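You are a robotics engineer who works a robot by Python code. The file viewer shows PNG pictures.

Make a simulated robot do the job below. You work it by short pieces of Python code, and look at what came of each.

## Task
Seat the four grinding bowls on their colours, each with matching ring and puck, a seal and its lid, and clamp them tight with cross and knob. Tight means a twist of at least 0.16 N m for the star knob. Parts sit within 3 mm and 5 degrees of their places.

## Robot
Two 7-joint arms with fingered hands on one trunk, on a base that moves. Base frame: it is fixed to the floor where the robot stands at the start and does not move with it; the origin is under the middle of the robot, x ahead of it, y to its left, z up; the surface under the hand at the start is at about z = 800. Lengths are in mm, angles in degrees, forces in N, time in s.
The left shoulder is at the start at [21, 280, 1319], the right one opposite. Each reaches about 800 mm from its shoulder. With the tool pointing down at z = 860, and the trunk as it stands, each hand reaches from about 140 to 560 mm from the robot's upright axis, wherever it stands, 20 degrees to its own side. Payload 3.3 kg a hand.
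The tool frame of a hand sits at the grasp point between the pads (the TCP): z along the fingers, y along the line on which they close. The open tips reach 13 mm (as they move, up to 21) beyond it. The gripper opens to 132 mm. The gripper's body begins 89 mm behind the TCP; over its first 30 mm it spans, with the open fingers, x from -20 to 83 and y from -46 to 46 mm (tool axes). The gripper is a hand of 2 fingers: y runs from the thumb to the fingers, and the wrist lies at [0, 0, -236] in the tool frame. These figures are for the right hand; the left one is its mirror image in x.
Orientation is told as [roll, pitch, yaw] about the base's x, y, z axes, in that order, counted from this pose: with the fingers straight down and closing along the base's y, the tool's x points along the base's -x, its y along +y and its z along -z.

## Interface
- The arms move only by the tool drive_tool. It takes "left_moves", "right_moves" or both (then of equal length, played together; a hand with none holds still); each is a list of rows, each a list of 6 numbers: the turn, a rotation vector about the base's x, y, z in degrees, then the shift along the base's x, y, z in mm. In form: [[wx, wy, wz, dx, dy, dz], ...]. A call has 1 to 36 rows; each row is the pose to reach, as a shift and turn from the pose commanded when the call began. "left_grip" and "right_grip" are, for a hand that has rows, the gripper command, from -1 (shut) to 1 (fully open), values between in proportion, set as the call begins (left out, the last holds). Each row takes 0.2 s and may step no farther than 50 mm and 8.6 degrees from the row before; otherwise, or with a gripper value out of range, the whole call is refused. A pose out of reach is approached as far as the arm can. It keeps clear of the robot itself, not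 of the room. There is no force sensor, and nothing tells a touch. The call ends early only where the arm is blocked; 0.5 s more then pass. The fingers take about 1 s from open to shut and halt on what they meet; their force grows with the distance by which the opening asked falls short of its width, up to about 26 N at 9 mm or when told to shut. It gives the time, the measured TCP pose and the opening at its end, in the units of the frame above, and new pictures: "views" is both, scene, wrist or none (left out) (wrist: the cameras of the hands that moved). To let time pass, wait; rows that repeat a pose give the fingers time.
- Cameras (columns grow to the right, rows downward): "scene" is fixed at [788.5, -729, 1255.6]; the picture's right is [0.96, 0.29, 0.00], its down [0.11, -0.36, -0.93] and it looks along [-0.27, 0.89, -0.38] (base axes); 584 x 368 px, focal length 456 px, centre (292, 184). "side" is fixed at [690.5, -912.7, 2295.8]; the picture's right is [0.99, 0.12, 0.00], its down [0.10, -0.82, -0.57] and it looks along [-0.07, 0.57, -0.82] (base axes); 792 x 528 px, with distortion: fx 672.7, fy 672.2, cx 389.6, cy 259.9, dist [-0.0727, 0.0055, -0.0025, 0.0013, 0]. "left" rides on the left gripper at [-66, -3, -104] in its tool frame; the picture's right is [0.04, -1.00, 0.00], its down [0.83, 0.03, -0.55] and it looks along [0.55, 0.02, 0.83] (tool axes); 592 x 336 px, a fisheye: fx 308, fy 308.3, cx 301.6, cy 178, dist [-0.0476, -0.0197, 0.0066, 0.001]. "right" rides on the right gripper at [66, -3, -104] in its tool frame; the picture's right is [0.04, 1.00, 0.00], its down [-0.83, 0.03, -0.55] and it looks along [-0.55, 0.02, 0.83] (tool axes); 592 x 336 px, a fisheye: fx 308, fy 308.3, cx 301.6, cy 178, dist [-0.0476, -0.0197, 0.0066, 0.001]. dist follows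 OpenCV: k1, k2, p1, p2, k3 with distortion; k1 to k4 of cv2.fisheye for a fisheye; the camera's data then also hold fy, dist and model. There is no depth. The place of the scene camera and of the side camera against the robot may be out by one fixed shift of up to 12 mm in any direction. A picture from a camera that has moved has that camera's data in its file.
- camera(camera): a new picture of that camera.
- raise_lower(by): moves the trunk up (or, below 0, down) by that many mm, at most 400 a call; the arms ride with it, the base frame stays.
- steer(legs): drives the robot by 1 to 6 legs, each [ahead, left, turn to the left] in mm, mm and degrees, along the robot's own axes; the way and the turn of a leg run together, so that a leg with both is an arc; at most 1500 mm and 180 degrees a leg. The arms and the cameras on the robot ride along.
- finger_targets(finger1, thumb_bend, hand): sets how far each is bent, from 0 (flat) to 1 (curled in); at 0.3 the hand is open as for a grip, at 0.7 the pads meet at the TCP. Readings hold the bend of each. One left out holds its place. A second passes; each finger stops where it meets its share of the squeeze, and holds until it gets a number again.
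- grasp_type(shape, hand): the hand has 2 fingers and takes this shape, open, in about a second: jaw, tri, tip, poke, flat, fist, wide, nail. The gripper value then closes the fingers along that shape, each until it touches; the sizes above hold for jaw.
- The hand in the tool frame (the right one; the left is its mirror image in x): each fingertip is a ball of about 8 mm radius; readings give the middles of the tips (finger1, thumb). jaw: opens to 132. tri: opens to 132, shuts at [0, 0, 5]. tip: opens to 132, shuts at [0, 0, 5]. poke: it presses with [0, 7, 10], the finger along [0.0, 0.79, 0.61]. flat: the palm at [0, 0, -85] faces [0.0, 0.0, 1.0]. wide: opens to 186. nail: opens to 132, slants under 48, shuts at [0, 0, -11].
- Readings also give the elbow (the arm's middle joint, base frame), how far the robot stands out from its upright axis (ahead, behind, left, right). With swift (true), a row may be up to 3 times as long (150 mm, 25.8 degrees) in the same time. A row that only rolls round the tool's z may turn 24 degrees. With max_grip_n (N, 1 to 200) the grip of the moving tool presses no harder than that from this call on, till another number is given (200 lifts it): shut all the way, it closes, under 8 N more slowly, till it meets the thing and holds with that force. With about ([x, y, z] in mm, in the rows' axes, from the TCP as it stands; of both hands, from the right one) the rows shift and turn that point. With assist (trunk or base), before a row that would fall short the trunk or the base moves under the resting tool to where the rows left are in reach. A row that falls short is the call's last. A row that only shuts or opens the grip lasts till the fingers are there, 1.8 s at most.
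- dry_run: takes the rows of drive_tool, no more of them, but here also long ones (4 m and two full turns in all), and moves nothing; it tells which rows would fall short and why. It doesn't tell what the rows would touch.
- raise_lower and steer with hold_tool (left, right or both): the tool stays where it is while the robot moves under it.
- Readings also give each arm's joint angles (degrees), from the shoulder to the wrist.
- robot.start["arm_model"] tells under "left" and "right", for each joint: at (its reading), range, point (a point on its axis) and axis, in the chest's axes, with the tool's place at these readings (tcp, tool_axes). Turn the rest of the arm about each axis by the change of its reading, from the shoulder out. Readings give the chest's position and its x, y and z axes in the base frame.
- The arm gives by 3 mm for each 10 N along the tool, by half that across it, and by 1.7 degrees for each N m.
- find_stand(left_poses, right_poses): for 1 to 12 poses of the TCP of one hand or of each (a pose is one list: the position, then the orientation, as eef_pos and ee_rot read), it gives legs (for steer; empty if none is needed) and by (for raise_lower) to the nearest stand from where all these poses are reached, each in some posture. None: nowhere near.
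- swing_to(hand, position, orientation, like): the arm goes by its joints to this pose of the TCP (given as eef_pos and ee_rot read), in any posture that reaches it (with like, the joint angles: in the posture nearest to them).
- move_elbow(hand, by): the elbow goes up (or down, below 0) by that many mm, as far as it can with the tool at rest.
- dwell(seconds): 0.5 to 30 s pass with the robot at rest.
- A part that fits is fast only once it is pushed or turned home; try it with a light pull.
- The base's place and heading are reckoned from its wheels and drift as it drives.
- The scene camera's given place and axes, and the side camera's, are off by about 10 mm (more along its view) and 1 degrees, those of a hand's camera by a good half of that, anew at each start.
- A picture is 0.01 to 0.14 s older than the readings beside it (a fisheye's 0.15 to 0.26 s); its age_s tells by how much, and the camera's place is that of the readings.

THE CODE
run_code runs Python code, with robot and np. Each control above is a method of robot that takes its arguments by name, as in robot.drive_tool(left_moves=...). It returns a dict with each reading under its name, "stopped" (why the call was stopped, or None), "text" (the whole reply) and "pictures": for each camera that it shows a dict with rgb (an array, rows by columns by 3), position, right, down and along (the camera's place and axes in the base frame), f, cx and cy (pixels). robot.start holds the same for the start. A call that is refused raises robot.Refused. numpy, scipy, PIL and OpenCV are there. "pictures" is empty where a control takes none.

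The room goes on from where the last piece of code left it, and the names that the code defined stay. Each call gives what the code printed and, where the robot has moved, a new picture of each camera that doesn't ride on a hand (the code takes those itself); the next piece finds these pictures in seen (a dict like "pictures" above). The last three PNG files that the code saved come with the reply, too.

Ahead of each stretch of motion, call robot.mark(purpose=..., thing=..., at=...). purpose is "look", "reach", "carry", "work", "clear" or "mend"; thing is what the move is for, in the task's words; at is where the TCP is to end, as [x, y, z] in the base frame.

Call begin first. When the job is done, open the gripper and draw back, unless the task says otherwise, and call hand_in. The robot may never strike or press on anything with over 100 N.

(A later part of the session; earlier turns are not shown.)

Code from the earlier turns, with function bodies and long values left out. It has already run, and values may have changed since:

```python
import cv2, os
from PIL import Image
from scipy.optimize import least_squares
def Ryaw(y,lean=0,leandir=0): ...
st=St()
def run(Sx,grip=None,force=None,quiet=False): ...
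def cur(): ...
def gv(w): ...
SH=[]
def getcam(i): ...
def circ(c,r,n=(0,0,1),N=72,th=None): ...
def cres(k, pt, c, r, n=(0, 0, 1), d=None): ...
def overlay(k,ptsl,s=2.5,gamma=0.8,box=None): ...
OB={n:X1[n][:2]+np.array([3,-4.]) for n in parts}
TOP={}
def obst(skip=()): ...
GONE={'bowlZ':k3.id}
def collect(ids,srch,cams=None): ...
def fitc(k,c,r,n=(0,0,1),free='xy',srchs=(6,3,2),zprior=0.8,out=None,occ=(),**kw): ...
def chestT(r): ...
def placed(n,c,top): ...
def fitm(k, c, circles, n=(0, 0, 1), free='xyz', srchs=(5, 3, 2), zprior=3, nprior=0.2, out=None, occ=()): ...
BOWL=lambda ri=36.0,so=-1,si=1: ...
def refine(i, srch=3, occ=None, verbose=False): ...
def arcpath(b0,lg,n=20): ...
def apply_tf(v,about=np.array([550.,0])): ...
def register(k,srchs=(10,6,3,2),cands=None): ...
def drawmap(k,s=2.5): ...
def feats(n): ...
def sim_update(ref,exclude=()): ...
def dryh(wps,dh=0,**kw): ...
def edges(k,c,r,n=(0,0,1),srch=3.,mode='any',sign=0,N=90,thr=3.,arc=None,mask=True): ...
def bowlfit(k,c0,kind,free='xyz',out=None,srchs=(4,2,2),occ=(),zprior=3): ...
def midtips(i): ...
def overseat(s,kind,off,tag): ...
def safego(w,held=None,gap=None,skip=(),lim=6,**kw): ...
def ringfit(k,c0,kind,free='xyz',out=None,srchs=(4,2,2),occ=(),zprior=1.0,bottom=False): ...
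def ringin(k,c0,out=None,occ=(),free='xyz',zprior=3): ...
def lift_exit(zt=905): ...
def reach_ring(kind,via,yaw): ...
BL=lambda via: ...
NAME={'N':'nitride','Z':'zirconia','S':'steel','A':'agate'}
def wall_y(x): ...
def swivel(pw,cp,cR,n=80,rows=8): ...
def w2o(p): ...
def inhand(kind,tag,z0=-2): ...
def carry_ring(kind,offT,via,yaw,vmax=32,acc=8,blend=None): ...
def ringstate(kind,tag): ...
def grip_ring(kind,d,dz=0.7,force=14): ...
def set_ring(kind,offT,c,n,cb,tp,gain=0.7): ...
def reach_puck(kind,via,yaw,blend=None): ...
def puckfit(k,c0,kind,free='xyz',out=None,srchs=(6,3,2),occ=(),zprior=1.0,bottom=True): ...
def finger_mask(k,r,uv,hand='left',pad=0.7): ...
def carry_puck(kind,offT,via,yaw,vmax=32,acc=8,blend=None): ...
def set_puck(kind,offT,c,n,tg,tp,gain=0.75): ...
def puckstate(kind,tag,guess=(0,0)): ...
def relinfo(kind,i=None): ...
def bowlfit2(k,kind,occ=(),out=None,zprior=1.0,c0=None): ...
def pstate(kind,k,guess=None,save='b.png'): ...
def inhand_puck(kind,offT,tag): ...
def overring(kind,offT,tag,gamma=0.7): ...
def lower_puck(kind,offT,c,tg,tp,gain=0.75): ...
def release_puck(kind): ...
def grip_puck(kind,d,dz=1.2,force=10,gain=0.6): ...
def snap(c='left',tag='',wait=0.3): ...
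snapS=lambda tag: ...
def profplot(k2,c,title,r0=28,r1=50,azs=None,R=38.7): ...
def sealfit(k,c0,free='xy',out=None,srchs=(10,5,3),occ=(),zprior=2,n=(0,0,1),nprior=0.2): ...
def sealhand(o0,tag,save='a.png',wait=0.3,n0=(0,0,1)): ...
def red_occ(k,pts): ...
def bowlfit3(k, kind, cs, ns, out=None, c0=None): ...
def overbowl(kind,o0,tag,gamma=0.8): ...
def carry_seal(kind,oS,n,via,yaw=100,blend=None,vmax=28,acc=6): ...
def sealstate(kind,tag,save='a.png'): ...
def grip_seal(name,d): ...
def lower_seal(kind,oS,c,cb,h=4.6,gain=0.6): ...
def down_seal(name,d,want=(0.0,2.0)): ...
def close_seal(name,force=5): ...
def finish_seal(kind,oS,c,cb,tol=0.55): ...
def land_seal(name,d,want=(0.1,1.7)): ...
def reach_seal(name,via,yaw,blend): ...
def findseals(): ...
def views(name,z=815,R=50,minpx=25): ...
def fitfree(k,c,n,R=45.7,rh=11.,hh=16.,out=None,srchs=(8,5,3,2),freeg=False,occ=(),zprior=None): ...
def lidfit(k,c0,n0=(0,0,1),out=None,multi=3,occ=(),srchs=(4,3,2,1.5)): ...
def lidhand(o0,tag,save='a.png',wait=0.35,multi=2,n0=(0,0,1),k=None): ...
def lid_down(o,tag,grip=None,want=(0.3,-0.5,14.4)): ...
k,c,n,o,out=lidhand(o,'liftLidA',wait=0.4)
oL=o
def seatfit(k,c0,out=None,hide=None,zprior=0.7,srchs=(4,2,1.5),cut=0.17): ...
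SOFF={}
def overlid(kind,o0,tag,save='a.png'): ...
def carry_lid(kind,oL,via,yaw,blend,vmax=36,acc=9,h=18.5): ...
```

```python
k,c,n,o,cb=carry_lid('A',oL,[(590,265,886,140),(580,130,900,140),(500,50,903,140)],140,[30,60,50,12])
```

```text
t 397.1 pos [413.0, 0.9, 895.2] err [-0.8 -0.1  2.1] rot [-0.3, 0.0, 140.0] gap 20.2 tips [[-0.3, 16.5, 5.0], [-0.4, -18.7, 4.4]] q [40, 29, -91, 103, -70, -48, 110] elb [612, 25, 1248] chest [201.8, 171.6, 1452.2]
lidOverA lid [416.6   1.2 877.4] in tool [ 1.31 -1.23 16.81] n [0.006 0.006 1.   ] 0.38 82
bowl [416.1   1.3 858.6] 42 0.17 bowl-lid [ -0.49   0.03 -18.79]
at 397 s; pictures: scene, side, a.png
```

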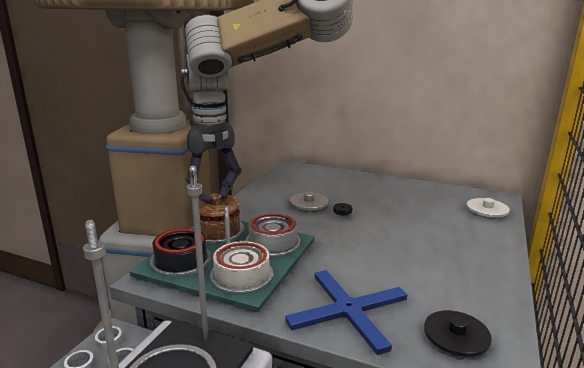

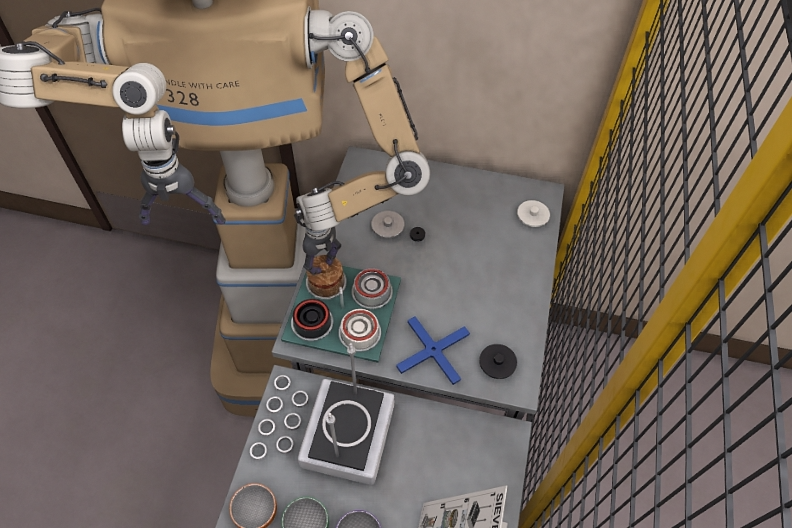

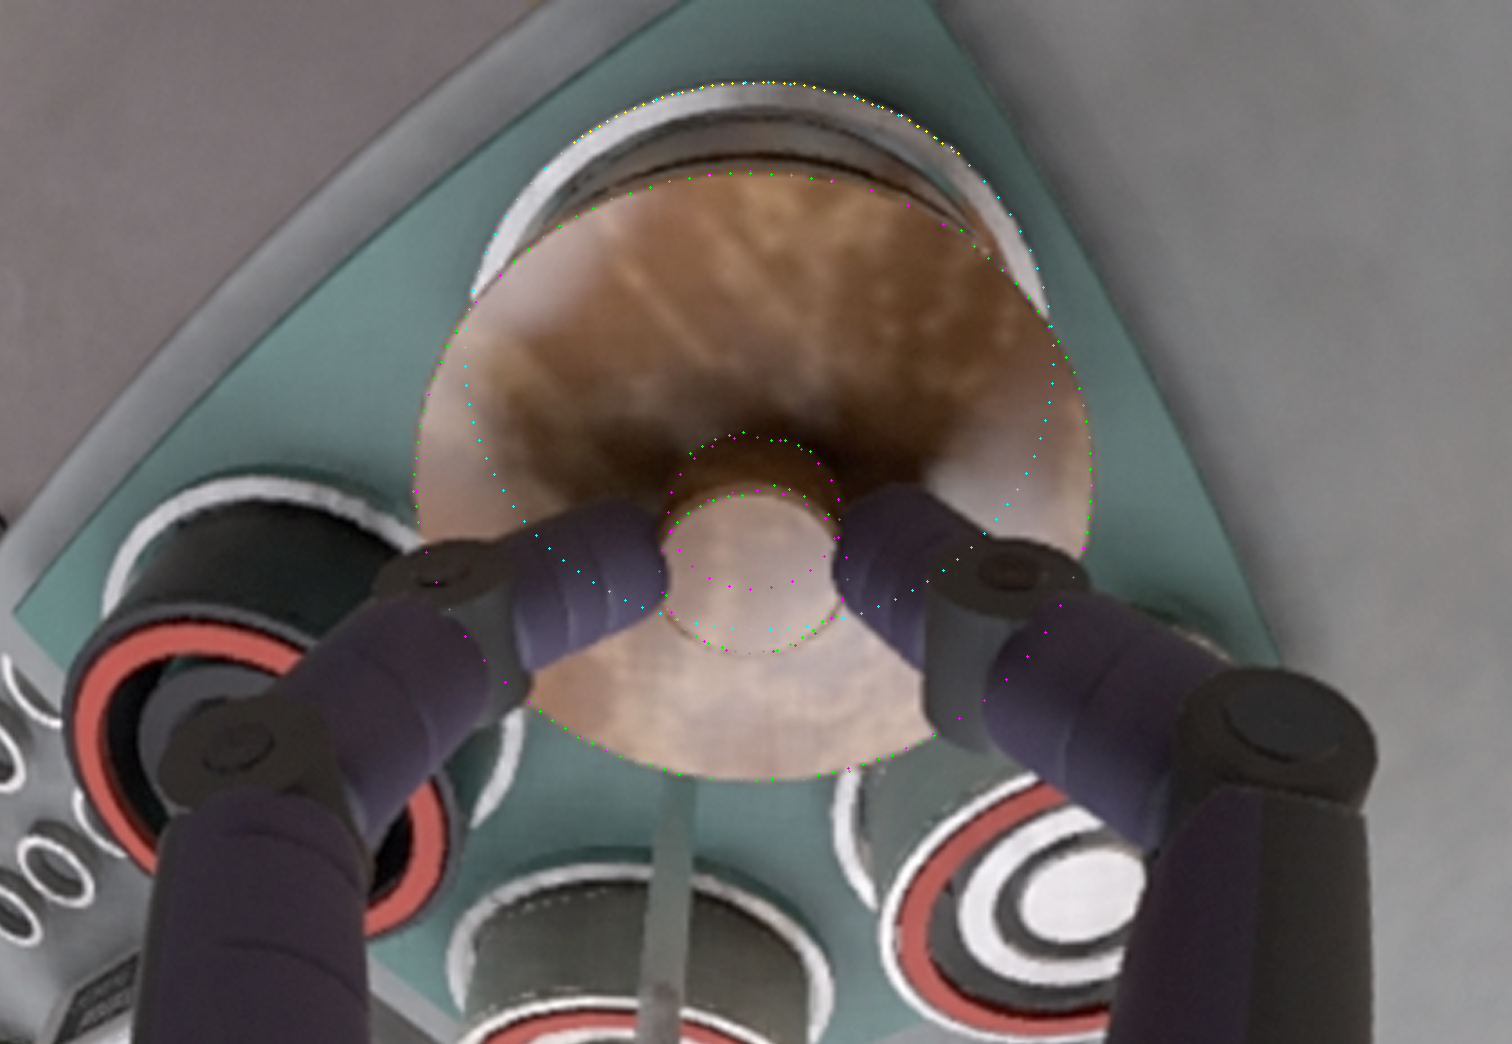

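```python
def zoomfixed(pt,name='b.png',hs=(36,28),gam=0.8):
    ims=[]
    for cam in ('scene','side'):
        k=snap(cam,tag='zoom',wait=0); 
        # find the pixel whose ray meets pt in the current frame
        def f(u):
            d=k.ray(np.array([u]))[0]; P=k.t+(pt[2]-k.t[2])/d[2]*d; return w2o(P)[:2]-np.array(pt[:2])
        u=least_squares(f,k.proj(np.array([pt]))[0]).x; s=750/(2*hs[0])
        im=cv2.warpAffine(k.rgb,np.array([[s,0,375-u[0]*s],[0,s,300-u[1]*s]]),(750,600),flags=cv2.INTER_CUBIC); ims.append((255*(im/255.)**gam).astype(np.uint8))
    Image.fromarray(np.hstack(ims)).save(name)
d=cb-c
run([cur()+[0.7*d[0]-0.6,0.7*d[1]-0.4,f*(d[2]+13.6),0,0,0] for f in (0.55,1.0)])
k,c,n,o,cb=overlid('A',o,'lidInA'); zoomfixed([*OB['bowlA_p'],860])
```

```text
t 397.7 pos [413.9, 0.7, 887.8] err [ 1.   0.  -0.1] rot [-0.3, 0.0, 140.0] gap 20.2 tips [[-0.3, 16.5, 5.0], [-0.4, -18.7, 4.4]] q [39, 29, -92, 101, -68, -48, 107] elb [613, 28, 1244] chest [201.6, 171.5, 1452.2]
lidInA lid [413.9   1.  872.8] in tool [ 1.29 -1.22 16.69] n [0.009 0.    1.   ] 0.42 76
bowl [414.    1.3 858.6] 43 0.25 bowl-lid [  0.1    0.24 -14.24]
at 398 s; pictures: scene, side, a.png, b.png
```

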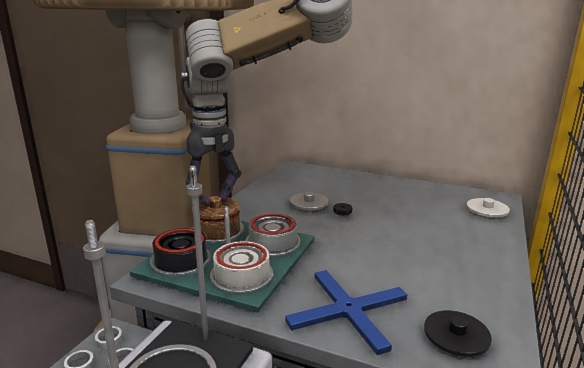

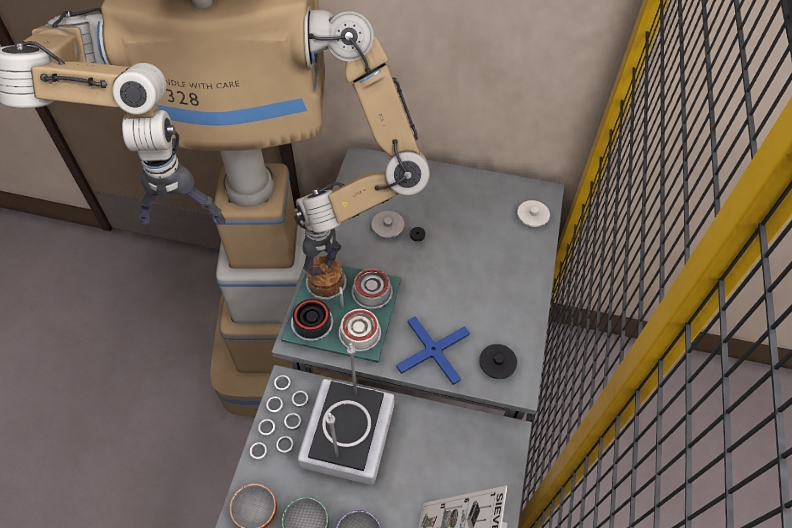

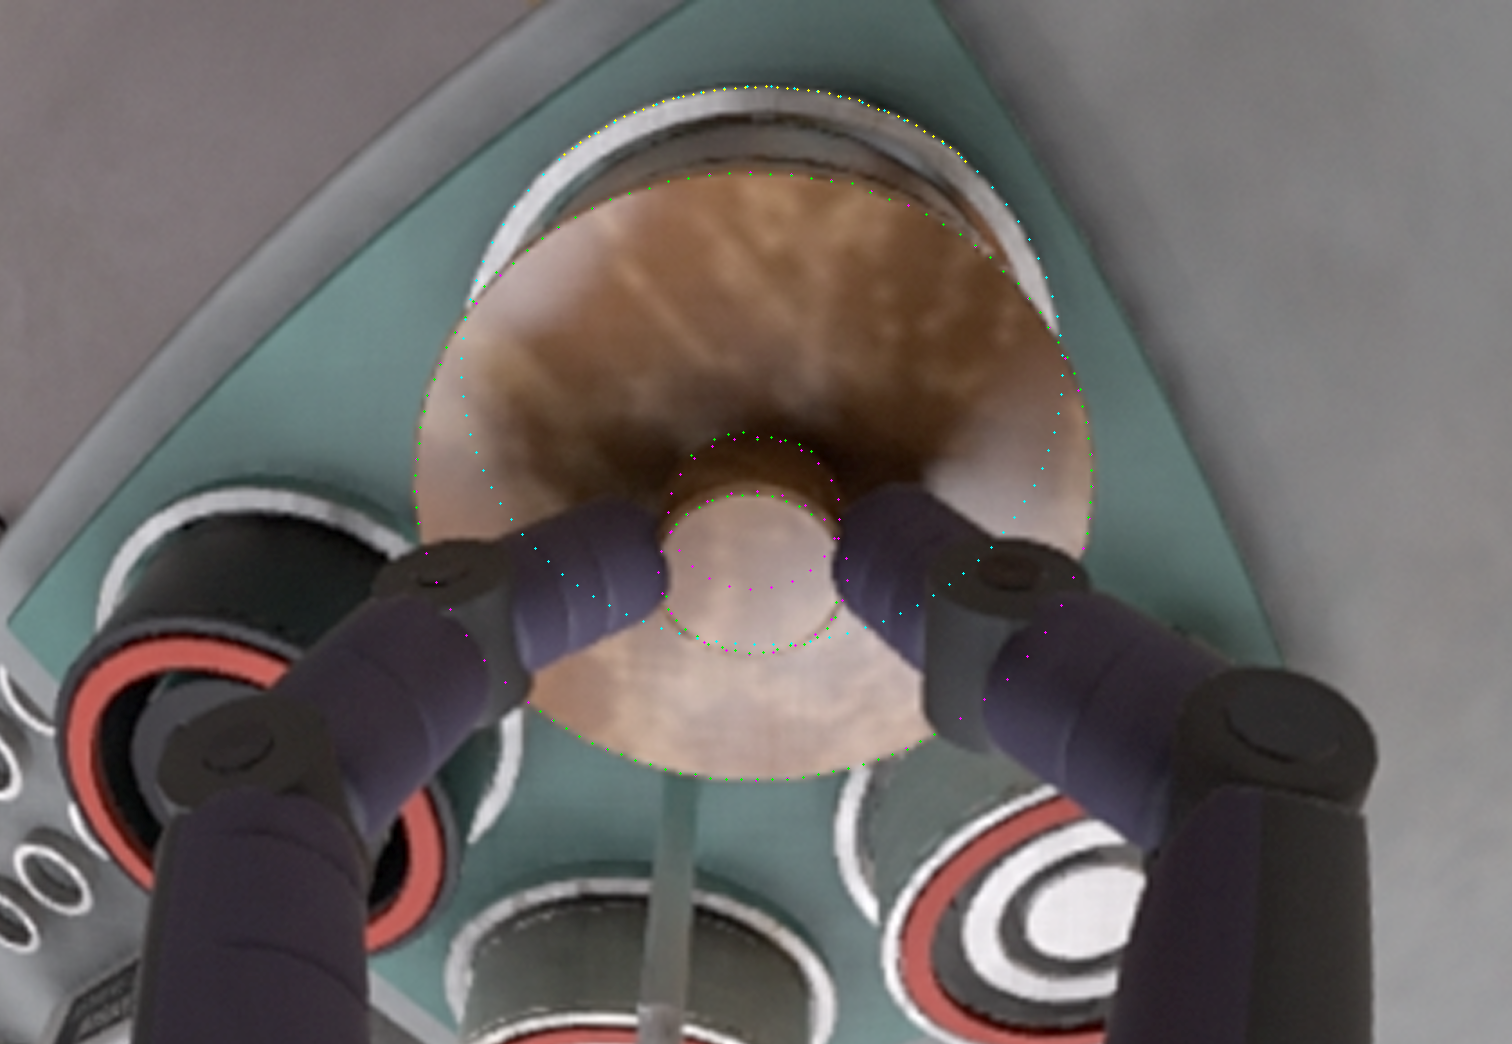

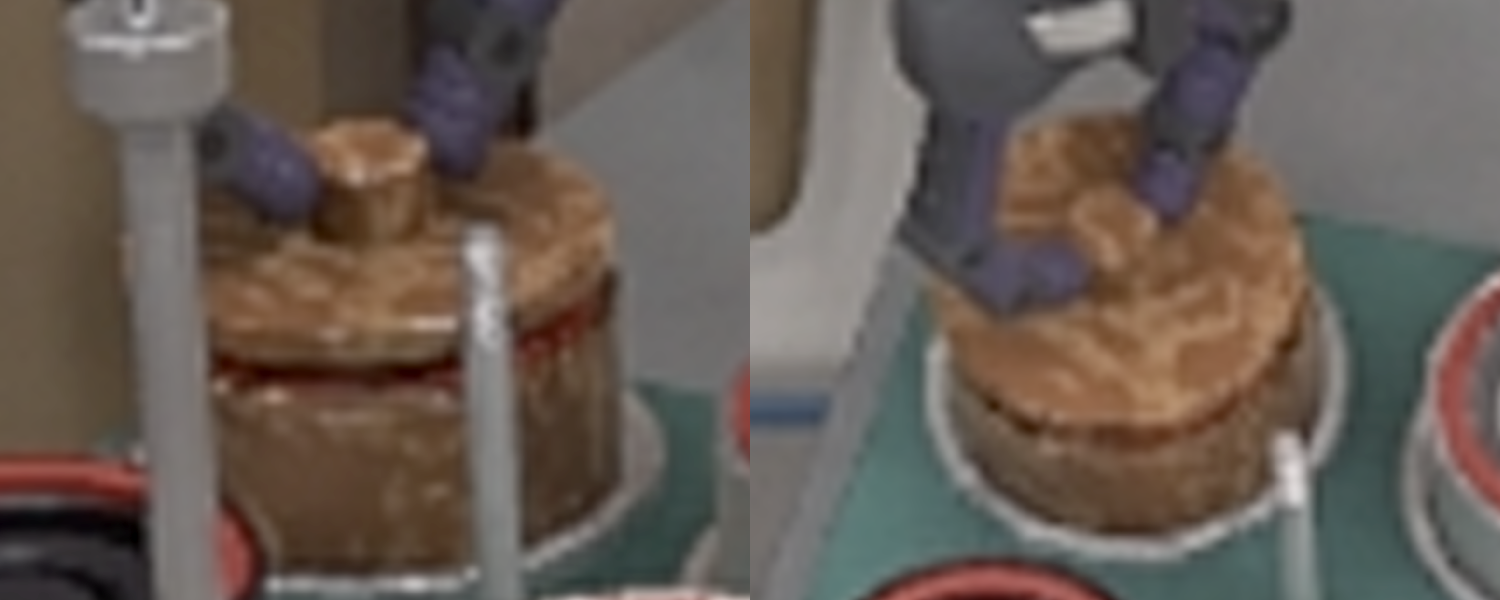

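```python
d=cb-c
run([cur()+[0.5*d[0],0.5*d[1],z_,0,0,0] for z_ in (-2.5,-5,-6.4,-7.0)])
k,c,n,o,cb=overlid('A',o,'lidOnA'); zoomfixed([*OB['bowlA_p'],860])
```

```text
t 398.8 pos [413.9, 0.6, 883.2] err [ 1.  -0.2  2.3] rot [-0.2, 0.0, 140.0] gap 20.2 tips [[-0.3, 16.5, 5.0], [-0.4, -18.7, 4.4]] q [39, 29, -92, 100, -66, -48, 105] elb [611, 30, 1244] chest [201.7, 171.6, 1452.2]
lidOnA lid [414.4   0.2 866.4] in tool [ 1.33 -1.18 16.91] n [0.004 0.002 1.   ] 0.46 77
bowl [415.3   0.1 858.6] 43 0.27 bowl-lid [ 0.91 -0.13 -7.84]
at 399 s; pictures: scene, side, a.png, b.png
```

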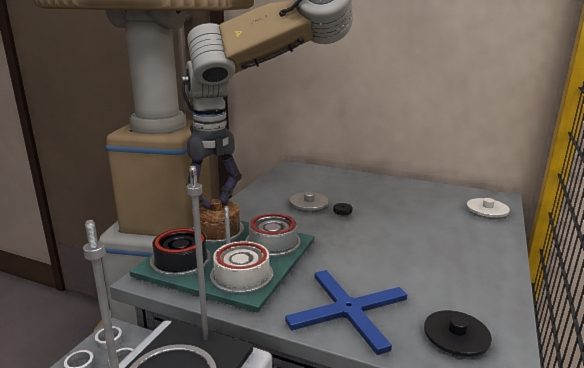

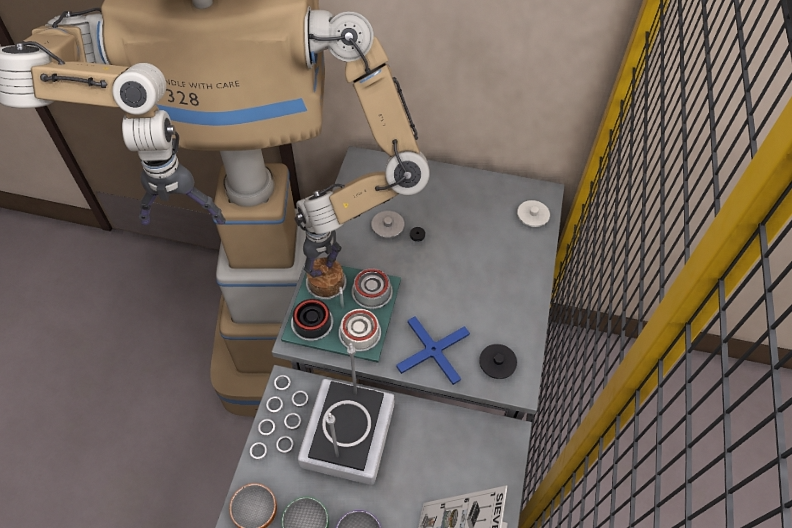

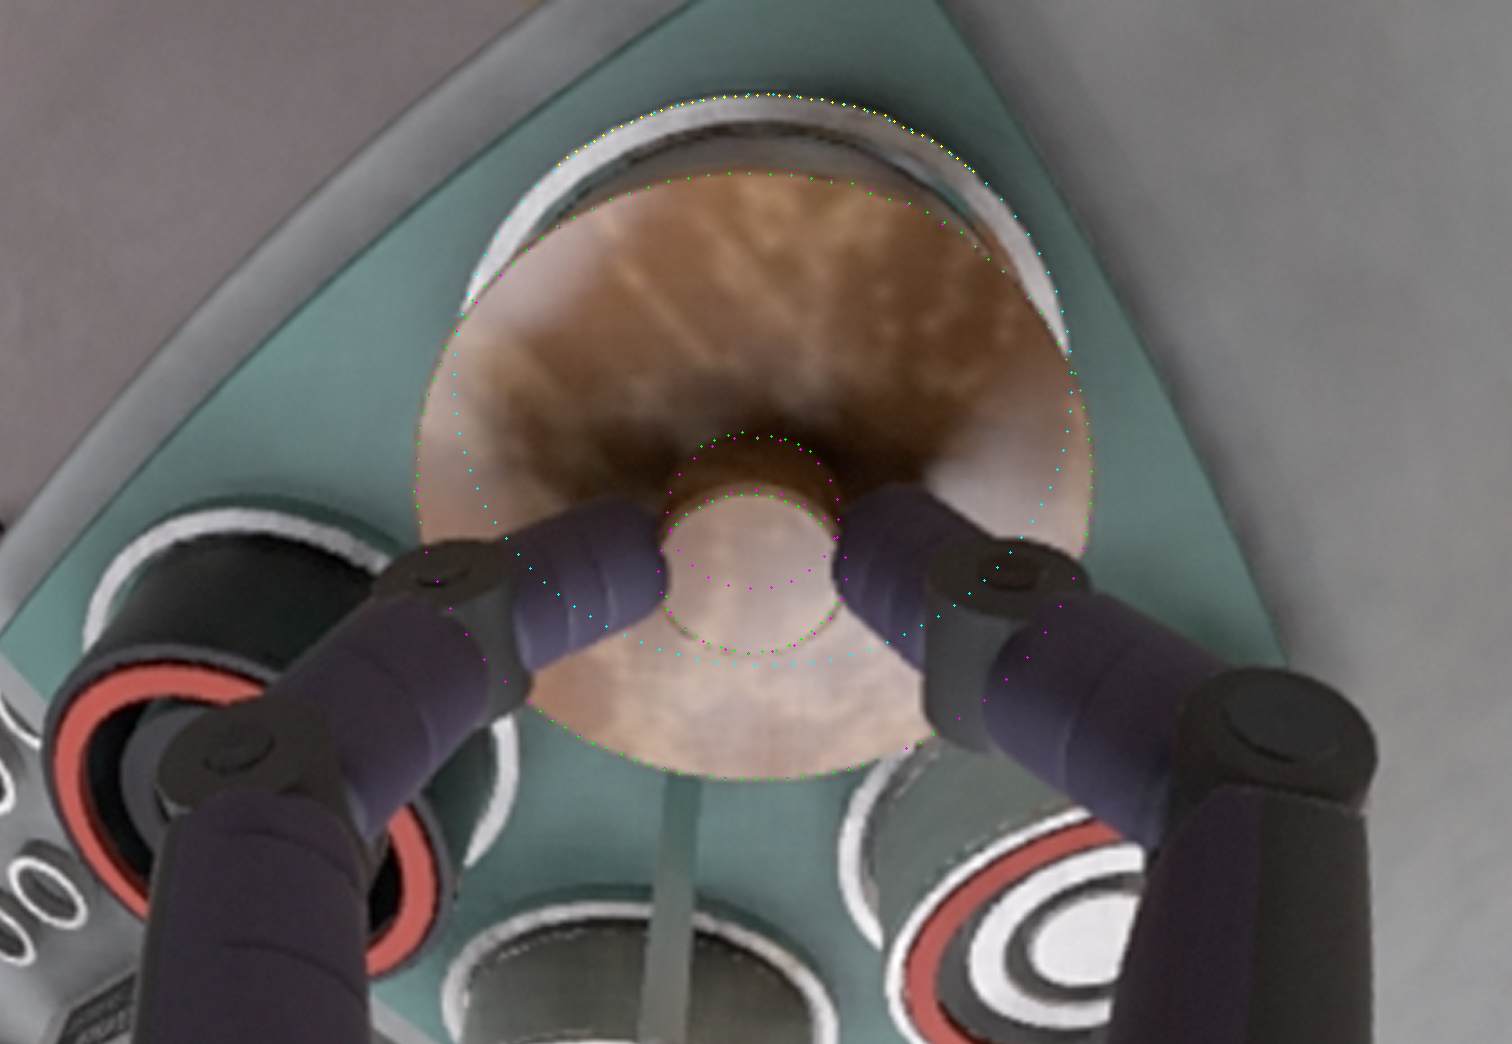

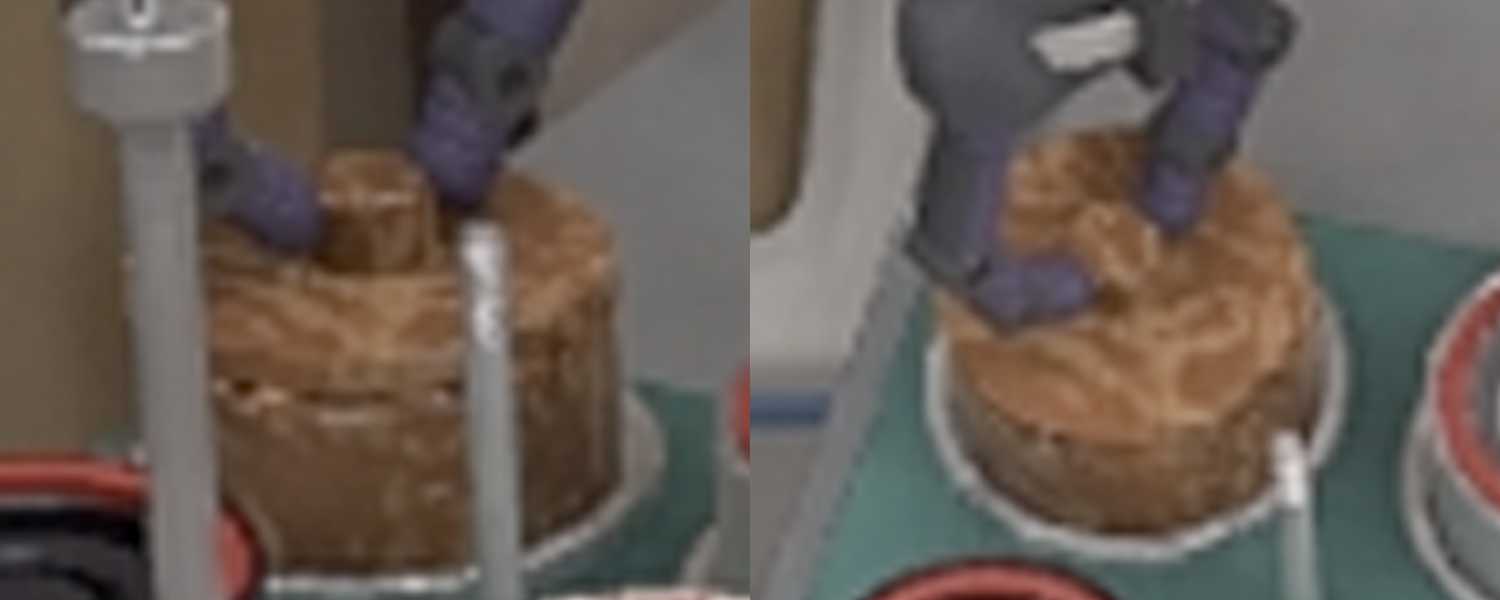

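```python
run([cur()+[0.2,0,-1.3,0,0,0],cur()+[0.3,0,-2.2,0,0,0]])
k,c,n,o,cb=overlid('A',o,'lidPressA')
robot.mark(purpose='clear',thing='agate lid',at=[*st.p[:2],905])
run([cur()+[0,0,1.5,0,0,0]],grip=gv(40),force=200)
k,c,n,o,cb=overlid('A',o,'lidRelA'); zoomfixed([*OB['bowlA_p'],860]); print(st.r['left_finger_gap'])
```

```text
t 399.3 pos [413.8, 0.6, 882.7] err [ 0.6 -0.2  4. ] rot [-0.2, 0.0, 140.0] gap 20.2 tips [[-0.3, 16.5, 5.0], [-0.4, -18.7, 4.4]] q [39, 29, -92, 100, -66, -48, 105] elb [613, 30, 1242] chest [201.5, 171.9, 1452.3]
lidPressA lid [414.3   0.3 866.6] in tool [ 1.35 -1.23 16.23] n [0.007 0.011 1.   ] 0.41 79
bowl [414.5   0.2 858.6] 43 0.23 bowl-lid [ 0.25 -0.03 -8.03]
t 400.0 pos [413.9, 2.1, 881.4] err [0.7 1.3 1.2] rot [-0.2, 0.0, 140.0] gap 26.0 tips [[0.2, 18.8, 5.6], [-0.4, -22.0, 4.3]] q [38, 29, -92, 100, -66, -48, 105] elb [612, 31, 1240] chest [201.5, 171.6, 1452.1]
lidRelA lid [415.3   1.4 867.3] in tool [ 3.   -0.6  14.75] n [0.004 0.008 1.   ] 0.39 78
bowl [415.6   1.4 858.6] 45 0.23 bowl-lid [ 0.31 -0.02 -8.66]
26.0
at 400 s; pictures: scene, side, a.png, b.png
```

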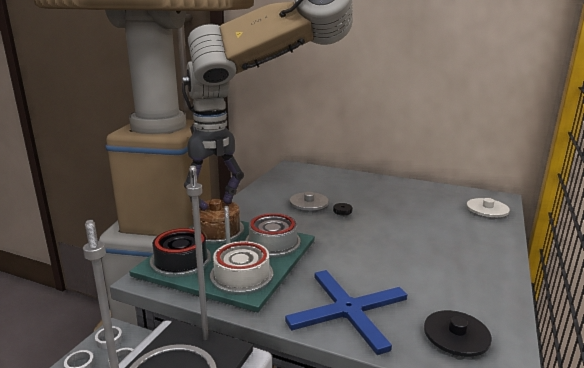

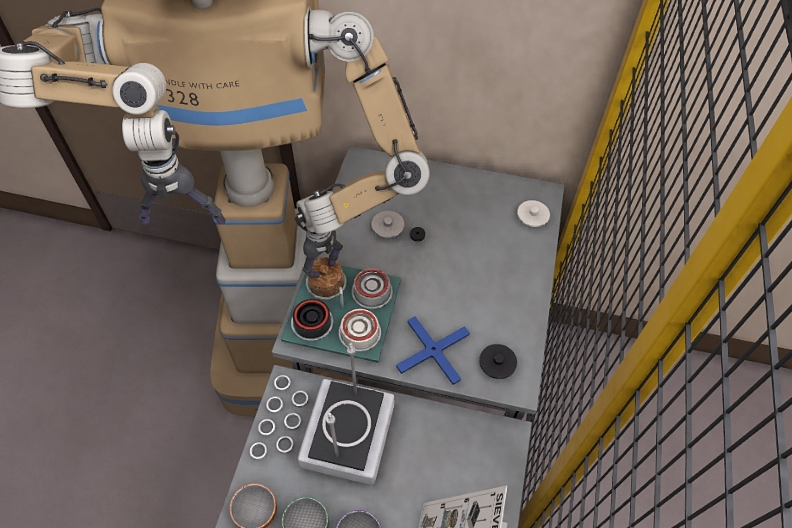

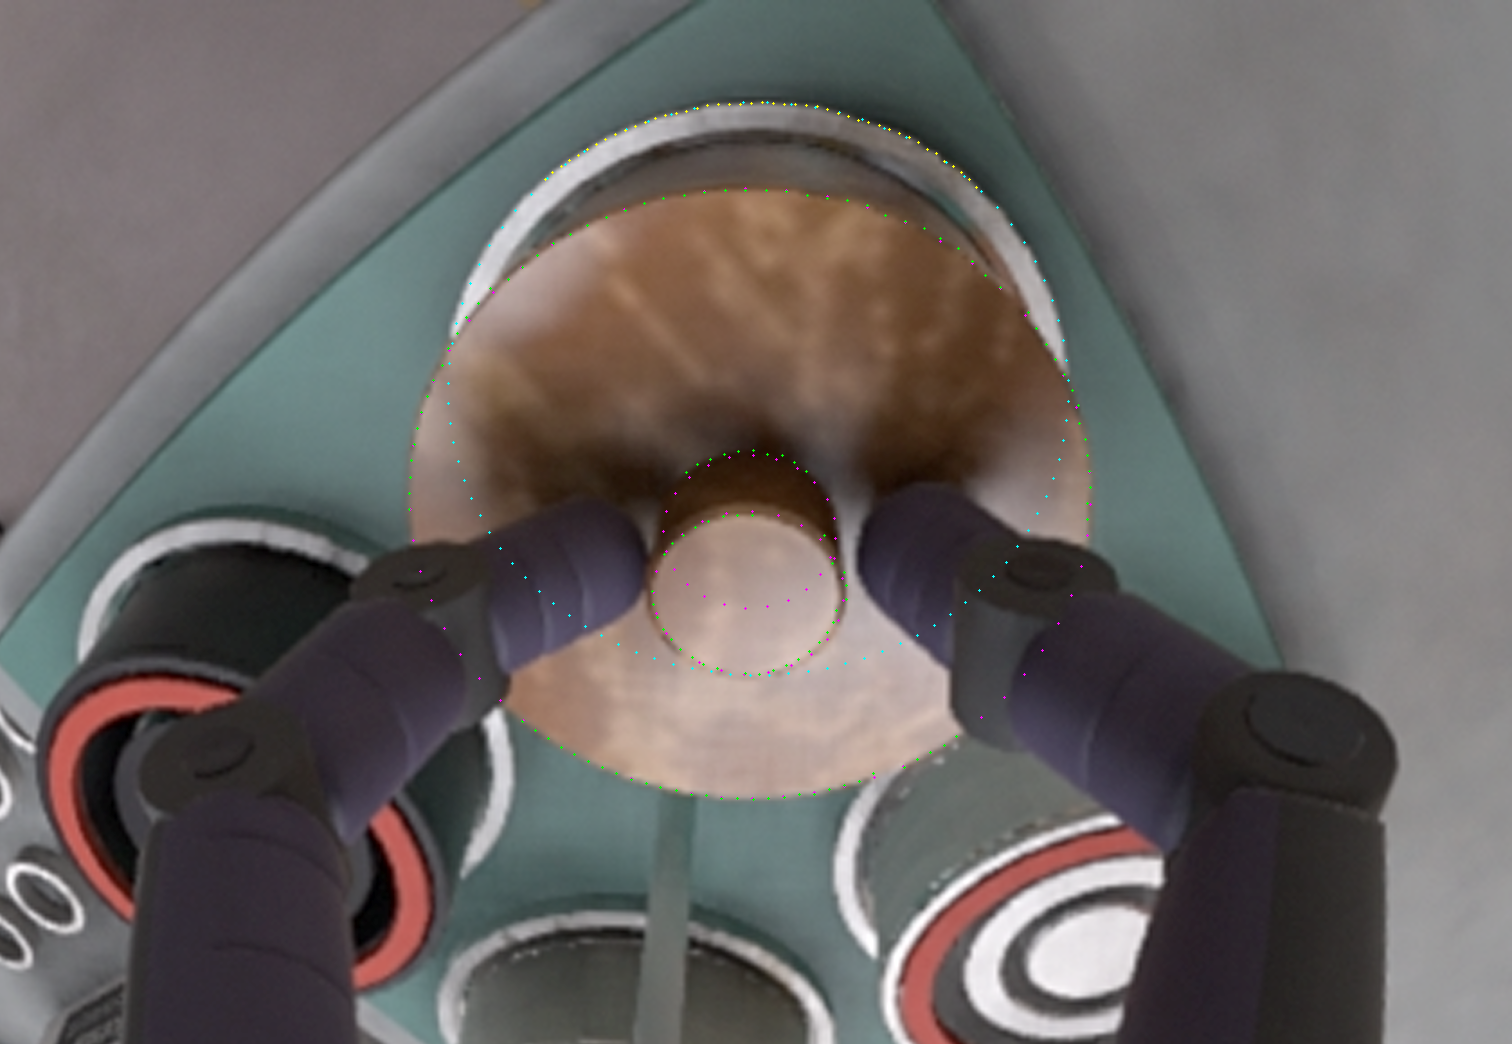

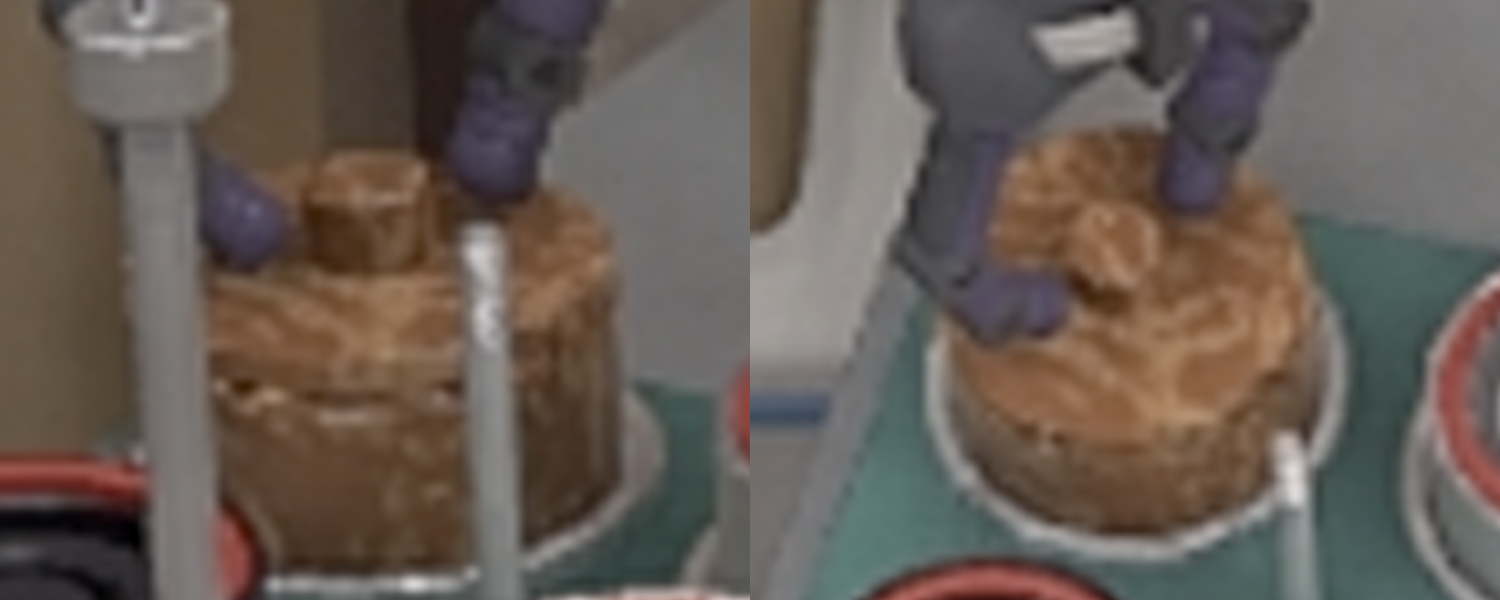

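```python
TOP['bowlA_p']=883
def reach_lid(kind,via,yaw,blend,z=845,lim=5):
    p=OB['lid'+kind]; robot.mark(purpose='reach',thing=NAME[kind]+' lid',at=[*p,828])
    safego(via+[(*p,z+12,yaw),(*p,z,yaw)],gap=42,skip=[m for m in OB if m.endswith('_p') and np.linalg.norm(OB[m]-st.p[:2])<12]+['lid'+kind],blend=blend,lim=lim)
    return lidhand([0,0,z+1.5-813],'hoverLid'+kind,multi=3)
k,c,n,o,out=reach_lid('S',[(*st.p[:2],908,140),(490,55,905,132),(555,150,880,108)],100,[14,50,40,12])
```

```text
t 402.9 pos [558.3, 214.0, 846.6] err [ 0.6 -0.5  1.6] rot [-0.3, 0.0, 100.1] gap 41.2 tips [[0.3, 28.1, 4.9], [0.6, -29.5, 4.3]] q [16, 60, -118, 107, 12, -46, 9] elb [726, 180, 1287] chest [202.0, 172.1, 1454.0]
hoverLidS lid [558.  213.9 811.7] in tool [ 1.5   0.92 33.8 ] n [-0.005  0.01   1.   ] 0.24 110
at 403 s; pictures: scene, side, a.png
```

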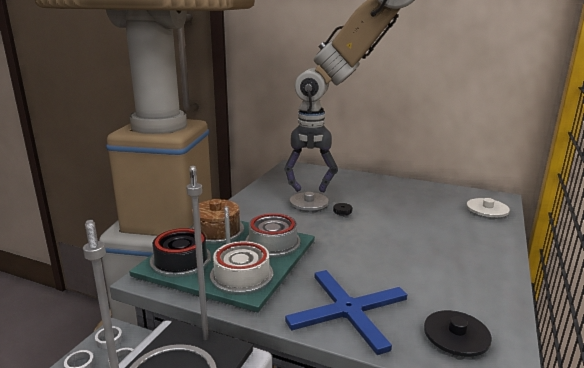

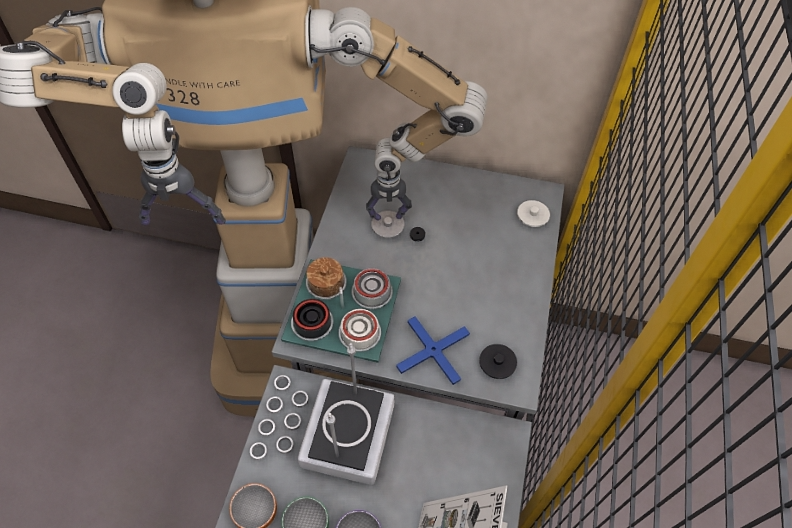

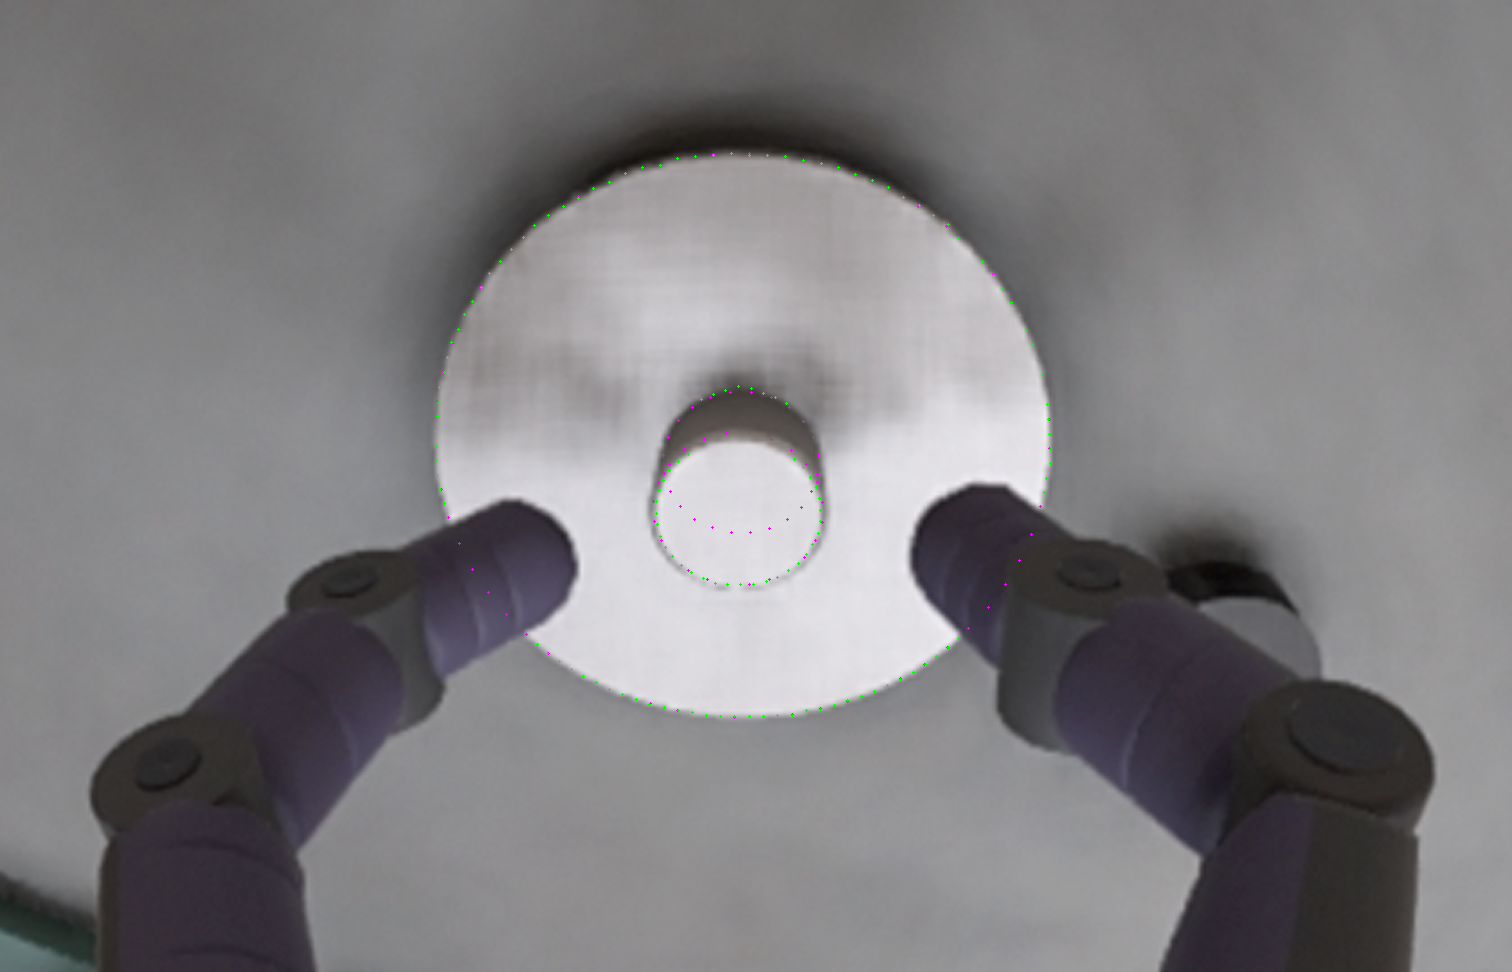

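```python
def grab_lid(kind,o,force,want=(0.6,-0.8,15.7),lift=(1.5,4,9,16,24,31,35)):
    k,c,n,o,out=lid_down(o,'atLid'+kind,want=want)
    if not (abs(o[0]-want[0])<1.6 and abs(o[1]-want[1])<3.5 and 14.2<o[2]<17.2): print('off'); return o,None
    run([cur()],grip=-1,force=force)
    k,c,n,o,out=lidhand(o,'gripLid'+kind,wait=0.3,save=None)
    if not 17<st.r['left_finger_gap']<25: print('bad grip'); return o,None
    robot.mark(purpose='carry',thing=NAME[kind]+' lid',at=[*OB['bowl'+kind+'_p'],882])
    if lift is None: return o,n
    run([cur()+[0,0,z_,0,0,0] for z_ in lift])
    k,c,n,o,out=lidhand(o,'liftLid'+kind,wait=0.4); return o,n
oL,nL=grab_lid('S',o,20,lift=(1.5,4,8,13,17))
```

```text
t 403.9 pos [557.5, 213.8, 827.9] err [1.  0.2 1. ] rot [-0.2, 0.1, 100.2] gap 41.2 tips [[0.3, 28.1, 4.9], [0.6, -29.5, 4.3]] q [15, 57, -117, 102, 11, -43, 11] elb [716, 179, 1276] chest [202.0, 172.2, 1454.0]
atLidS lid [557.6 213.2 811.6] in tool [-0.13  0.02 15.79] n [-0.005  0.01   1.   ] 0.28 99
t 405.8 pos [557.2, 213.8, 827.7] err [0.7 0.2 0.8] rot [-0.2, 0.0, 100.1] gap 20.5 tips [[0.2, 17.2, 5.3], [0.0, -16.0, 4.4]] q [15, 57, -117, 102, 11, -43, 11] elb [716, 179, 1276] chest [202.0, 172.1, 1454.0]
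gripLidS lid [556.9 212.9 813.5] in tool [ 0.04  0.52 13.65] n [-0.004  0.01   1.   ] 0.22 101
t 407.0 pos [555.9, 213.9, 844.7] err [-0.6  0.3  0.8] rot [-0.2, 0.0, 100.2] gap 20.4 tips [[0.2, 17.2, 5.3], [0.2, -17.2, 3.9]] q [16, 60, -117, 107, 12, -46, 9] elb [721, 180, 1289] chest [204.1, 171.5, 1452.8]
liftLidS lid [556.7 213.2 831.7] in tool [ 0.15  0.31 14.17] n [-0.003  0.003  1.   ] 0.29 90
at 407 s; pictures: scene, side, a.png
```

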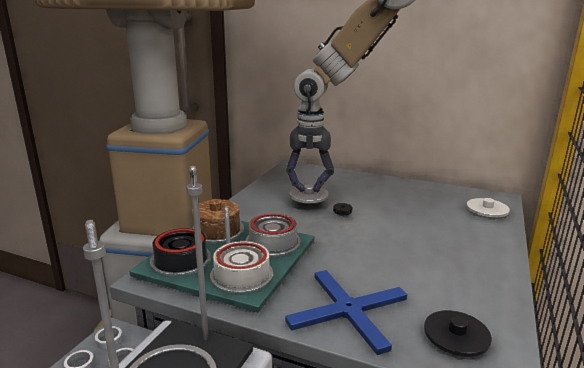

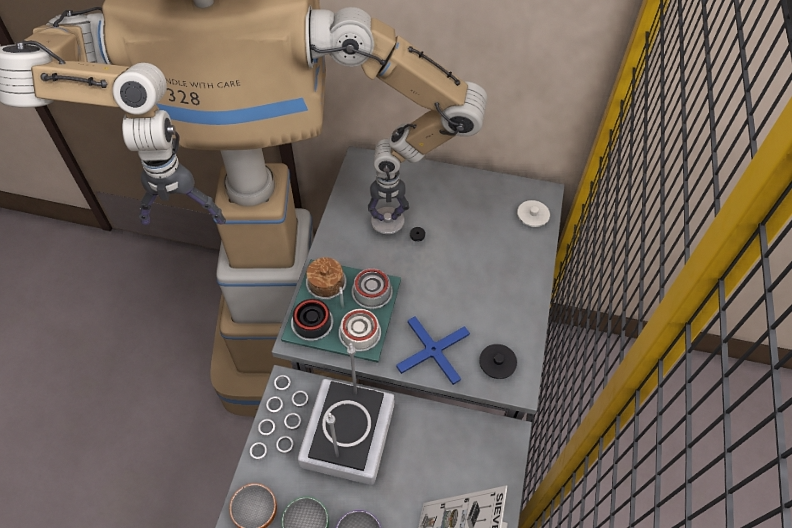

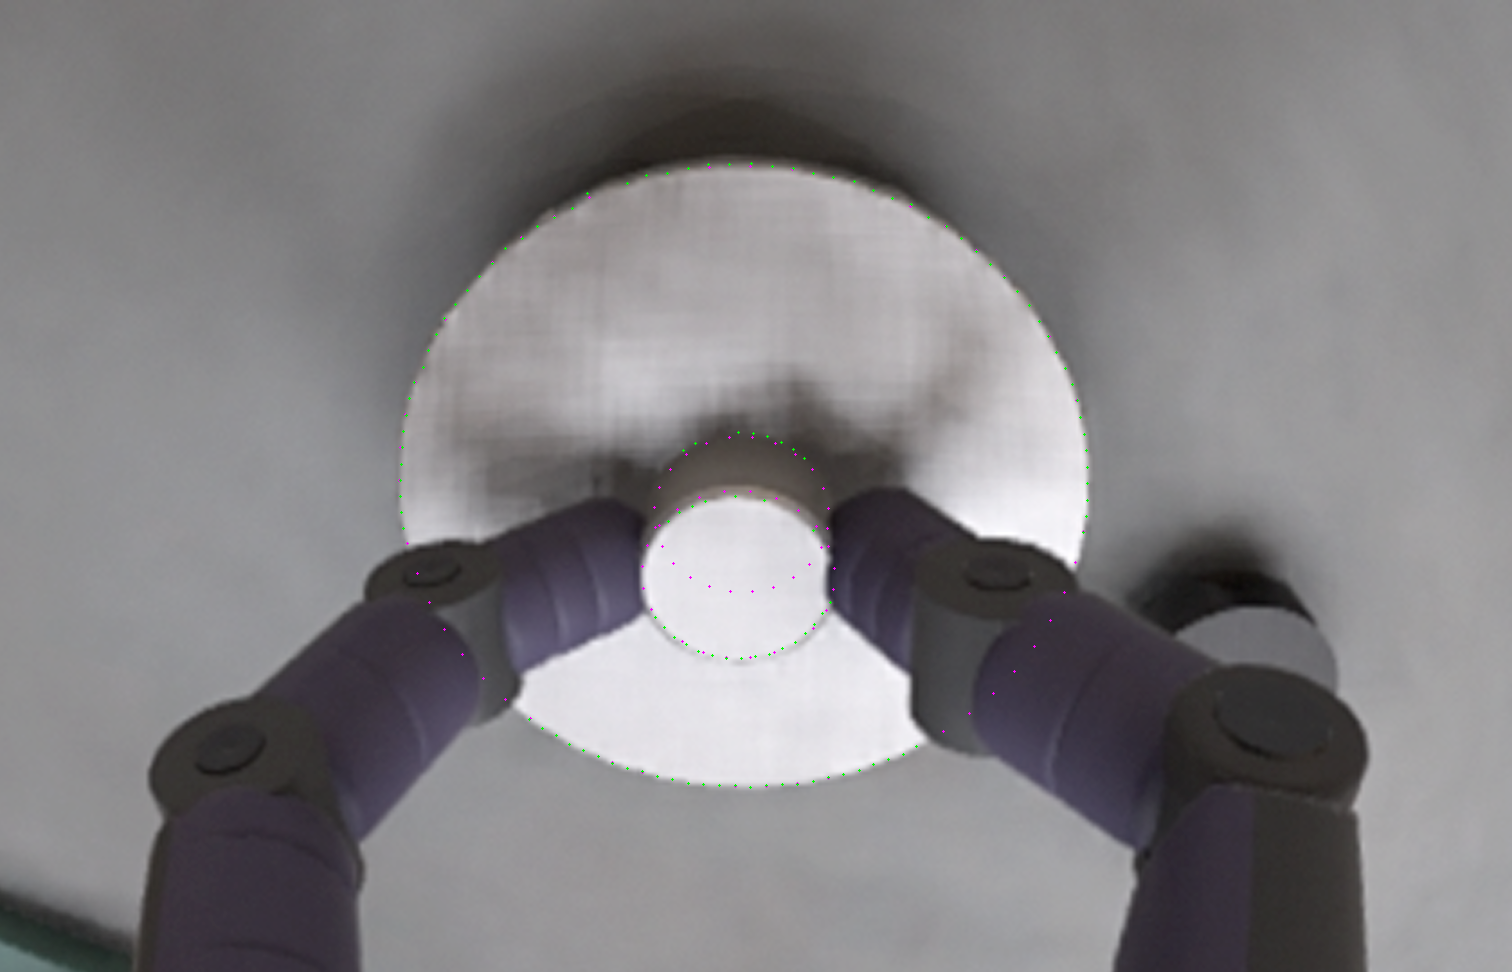

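```python
k,c,n,o,cb=carry_lid('S',oL,[(556,165,885,100),(548,70,900,100)],100,[30,40,12],h=17.5); zoomfixed([*OB['bowlS_p'],860])
```

```text
t 409.7 pos [540.6, -14.5, 891.7] err [2.  0.9 1.4] rot [-0.2, 0.0, 100.2] gap 20.4 tips [[0.2, 17.2, 5.3], [0.2, -17.2, 3.9]] q [47, 50, -99, 103, -51, -35, 47] elb [700, 57, 1306] chest [203.6, 171.4, 1451.4]
lidOverS lid [537.7 -14.9 878.2] in tool [ 0.16  0.27 14.47] n [-0.001  0.011  1.   ] 0.3 82
bowl [536.7 -15.1 858.6] 43 0.22 bowl-lid [ -1.06  -0.21 -19.64]
at 410 s; pictures: scene, side, a.png, b.png
```

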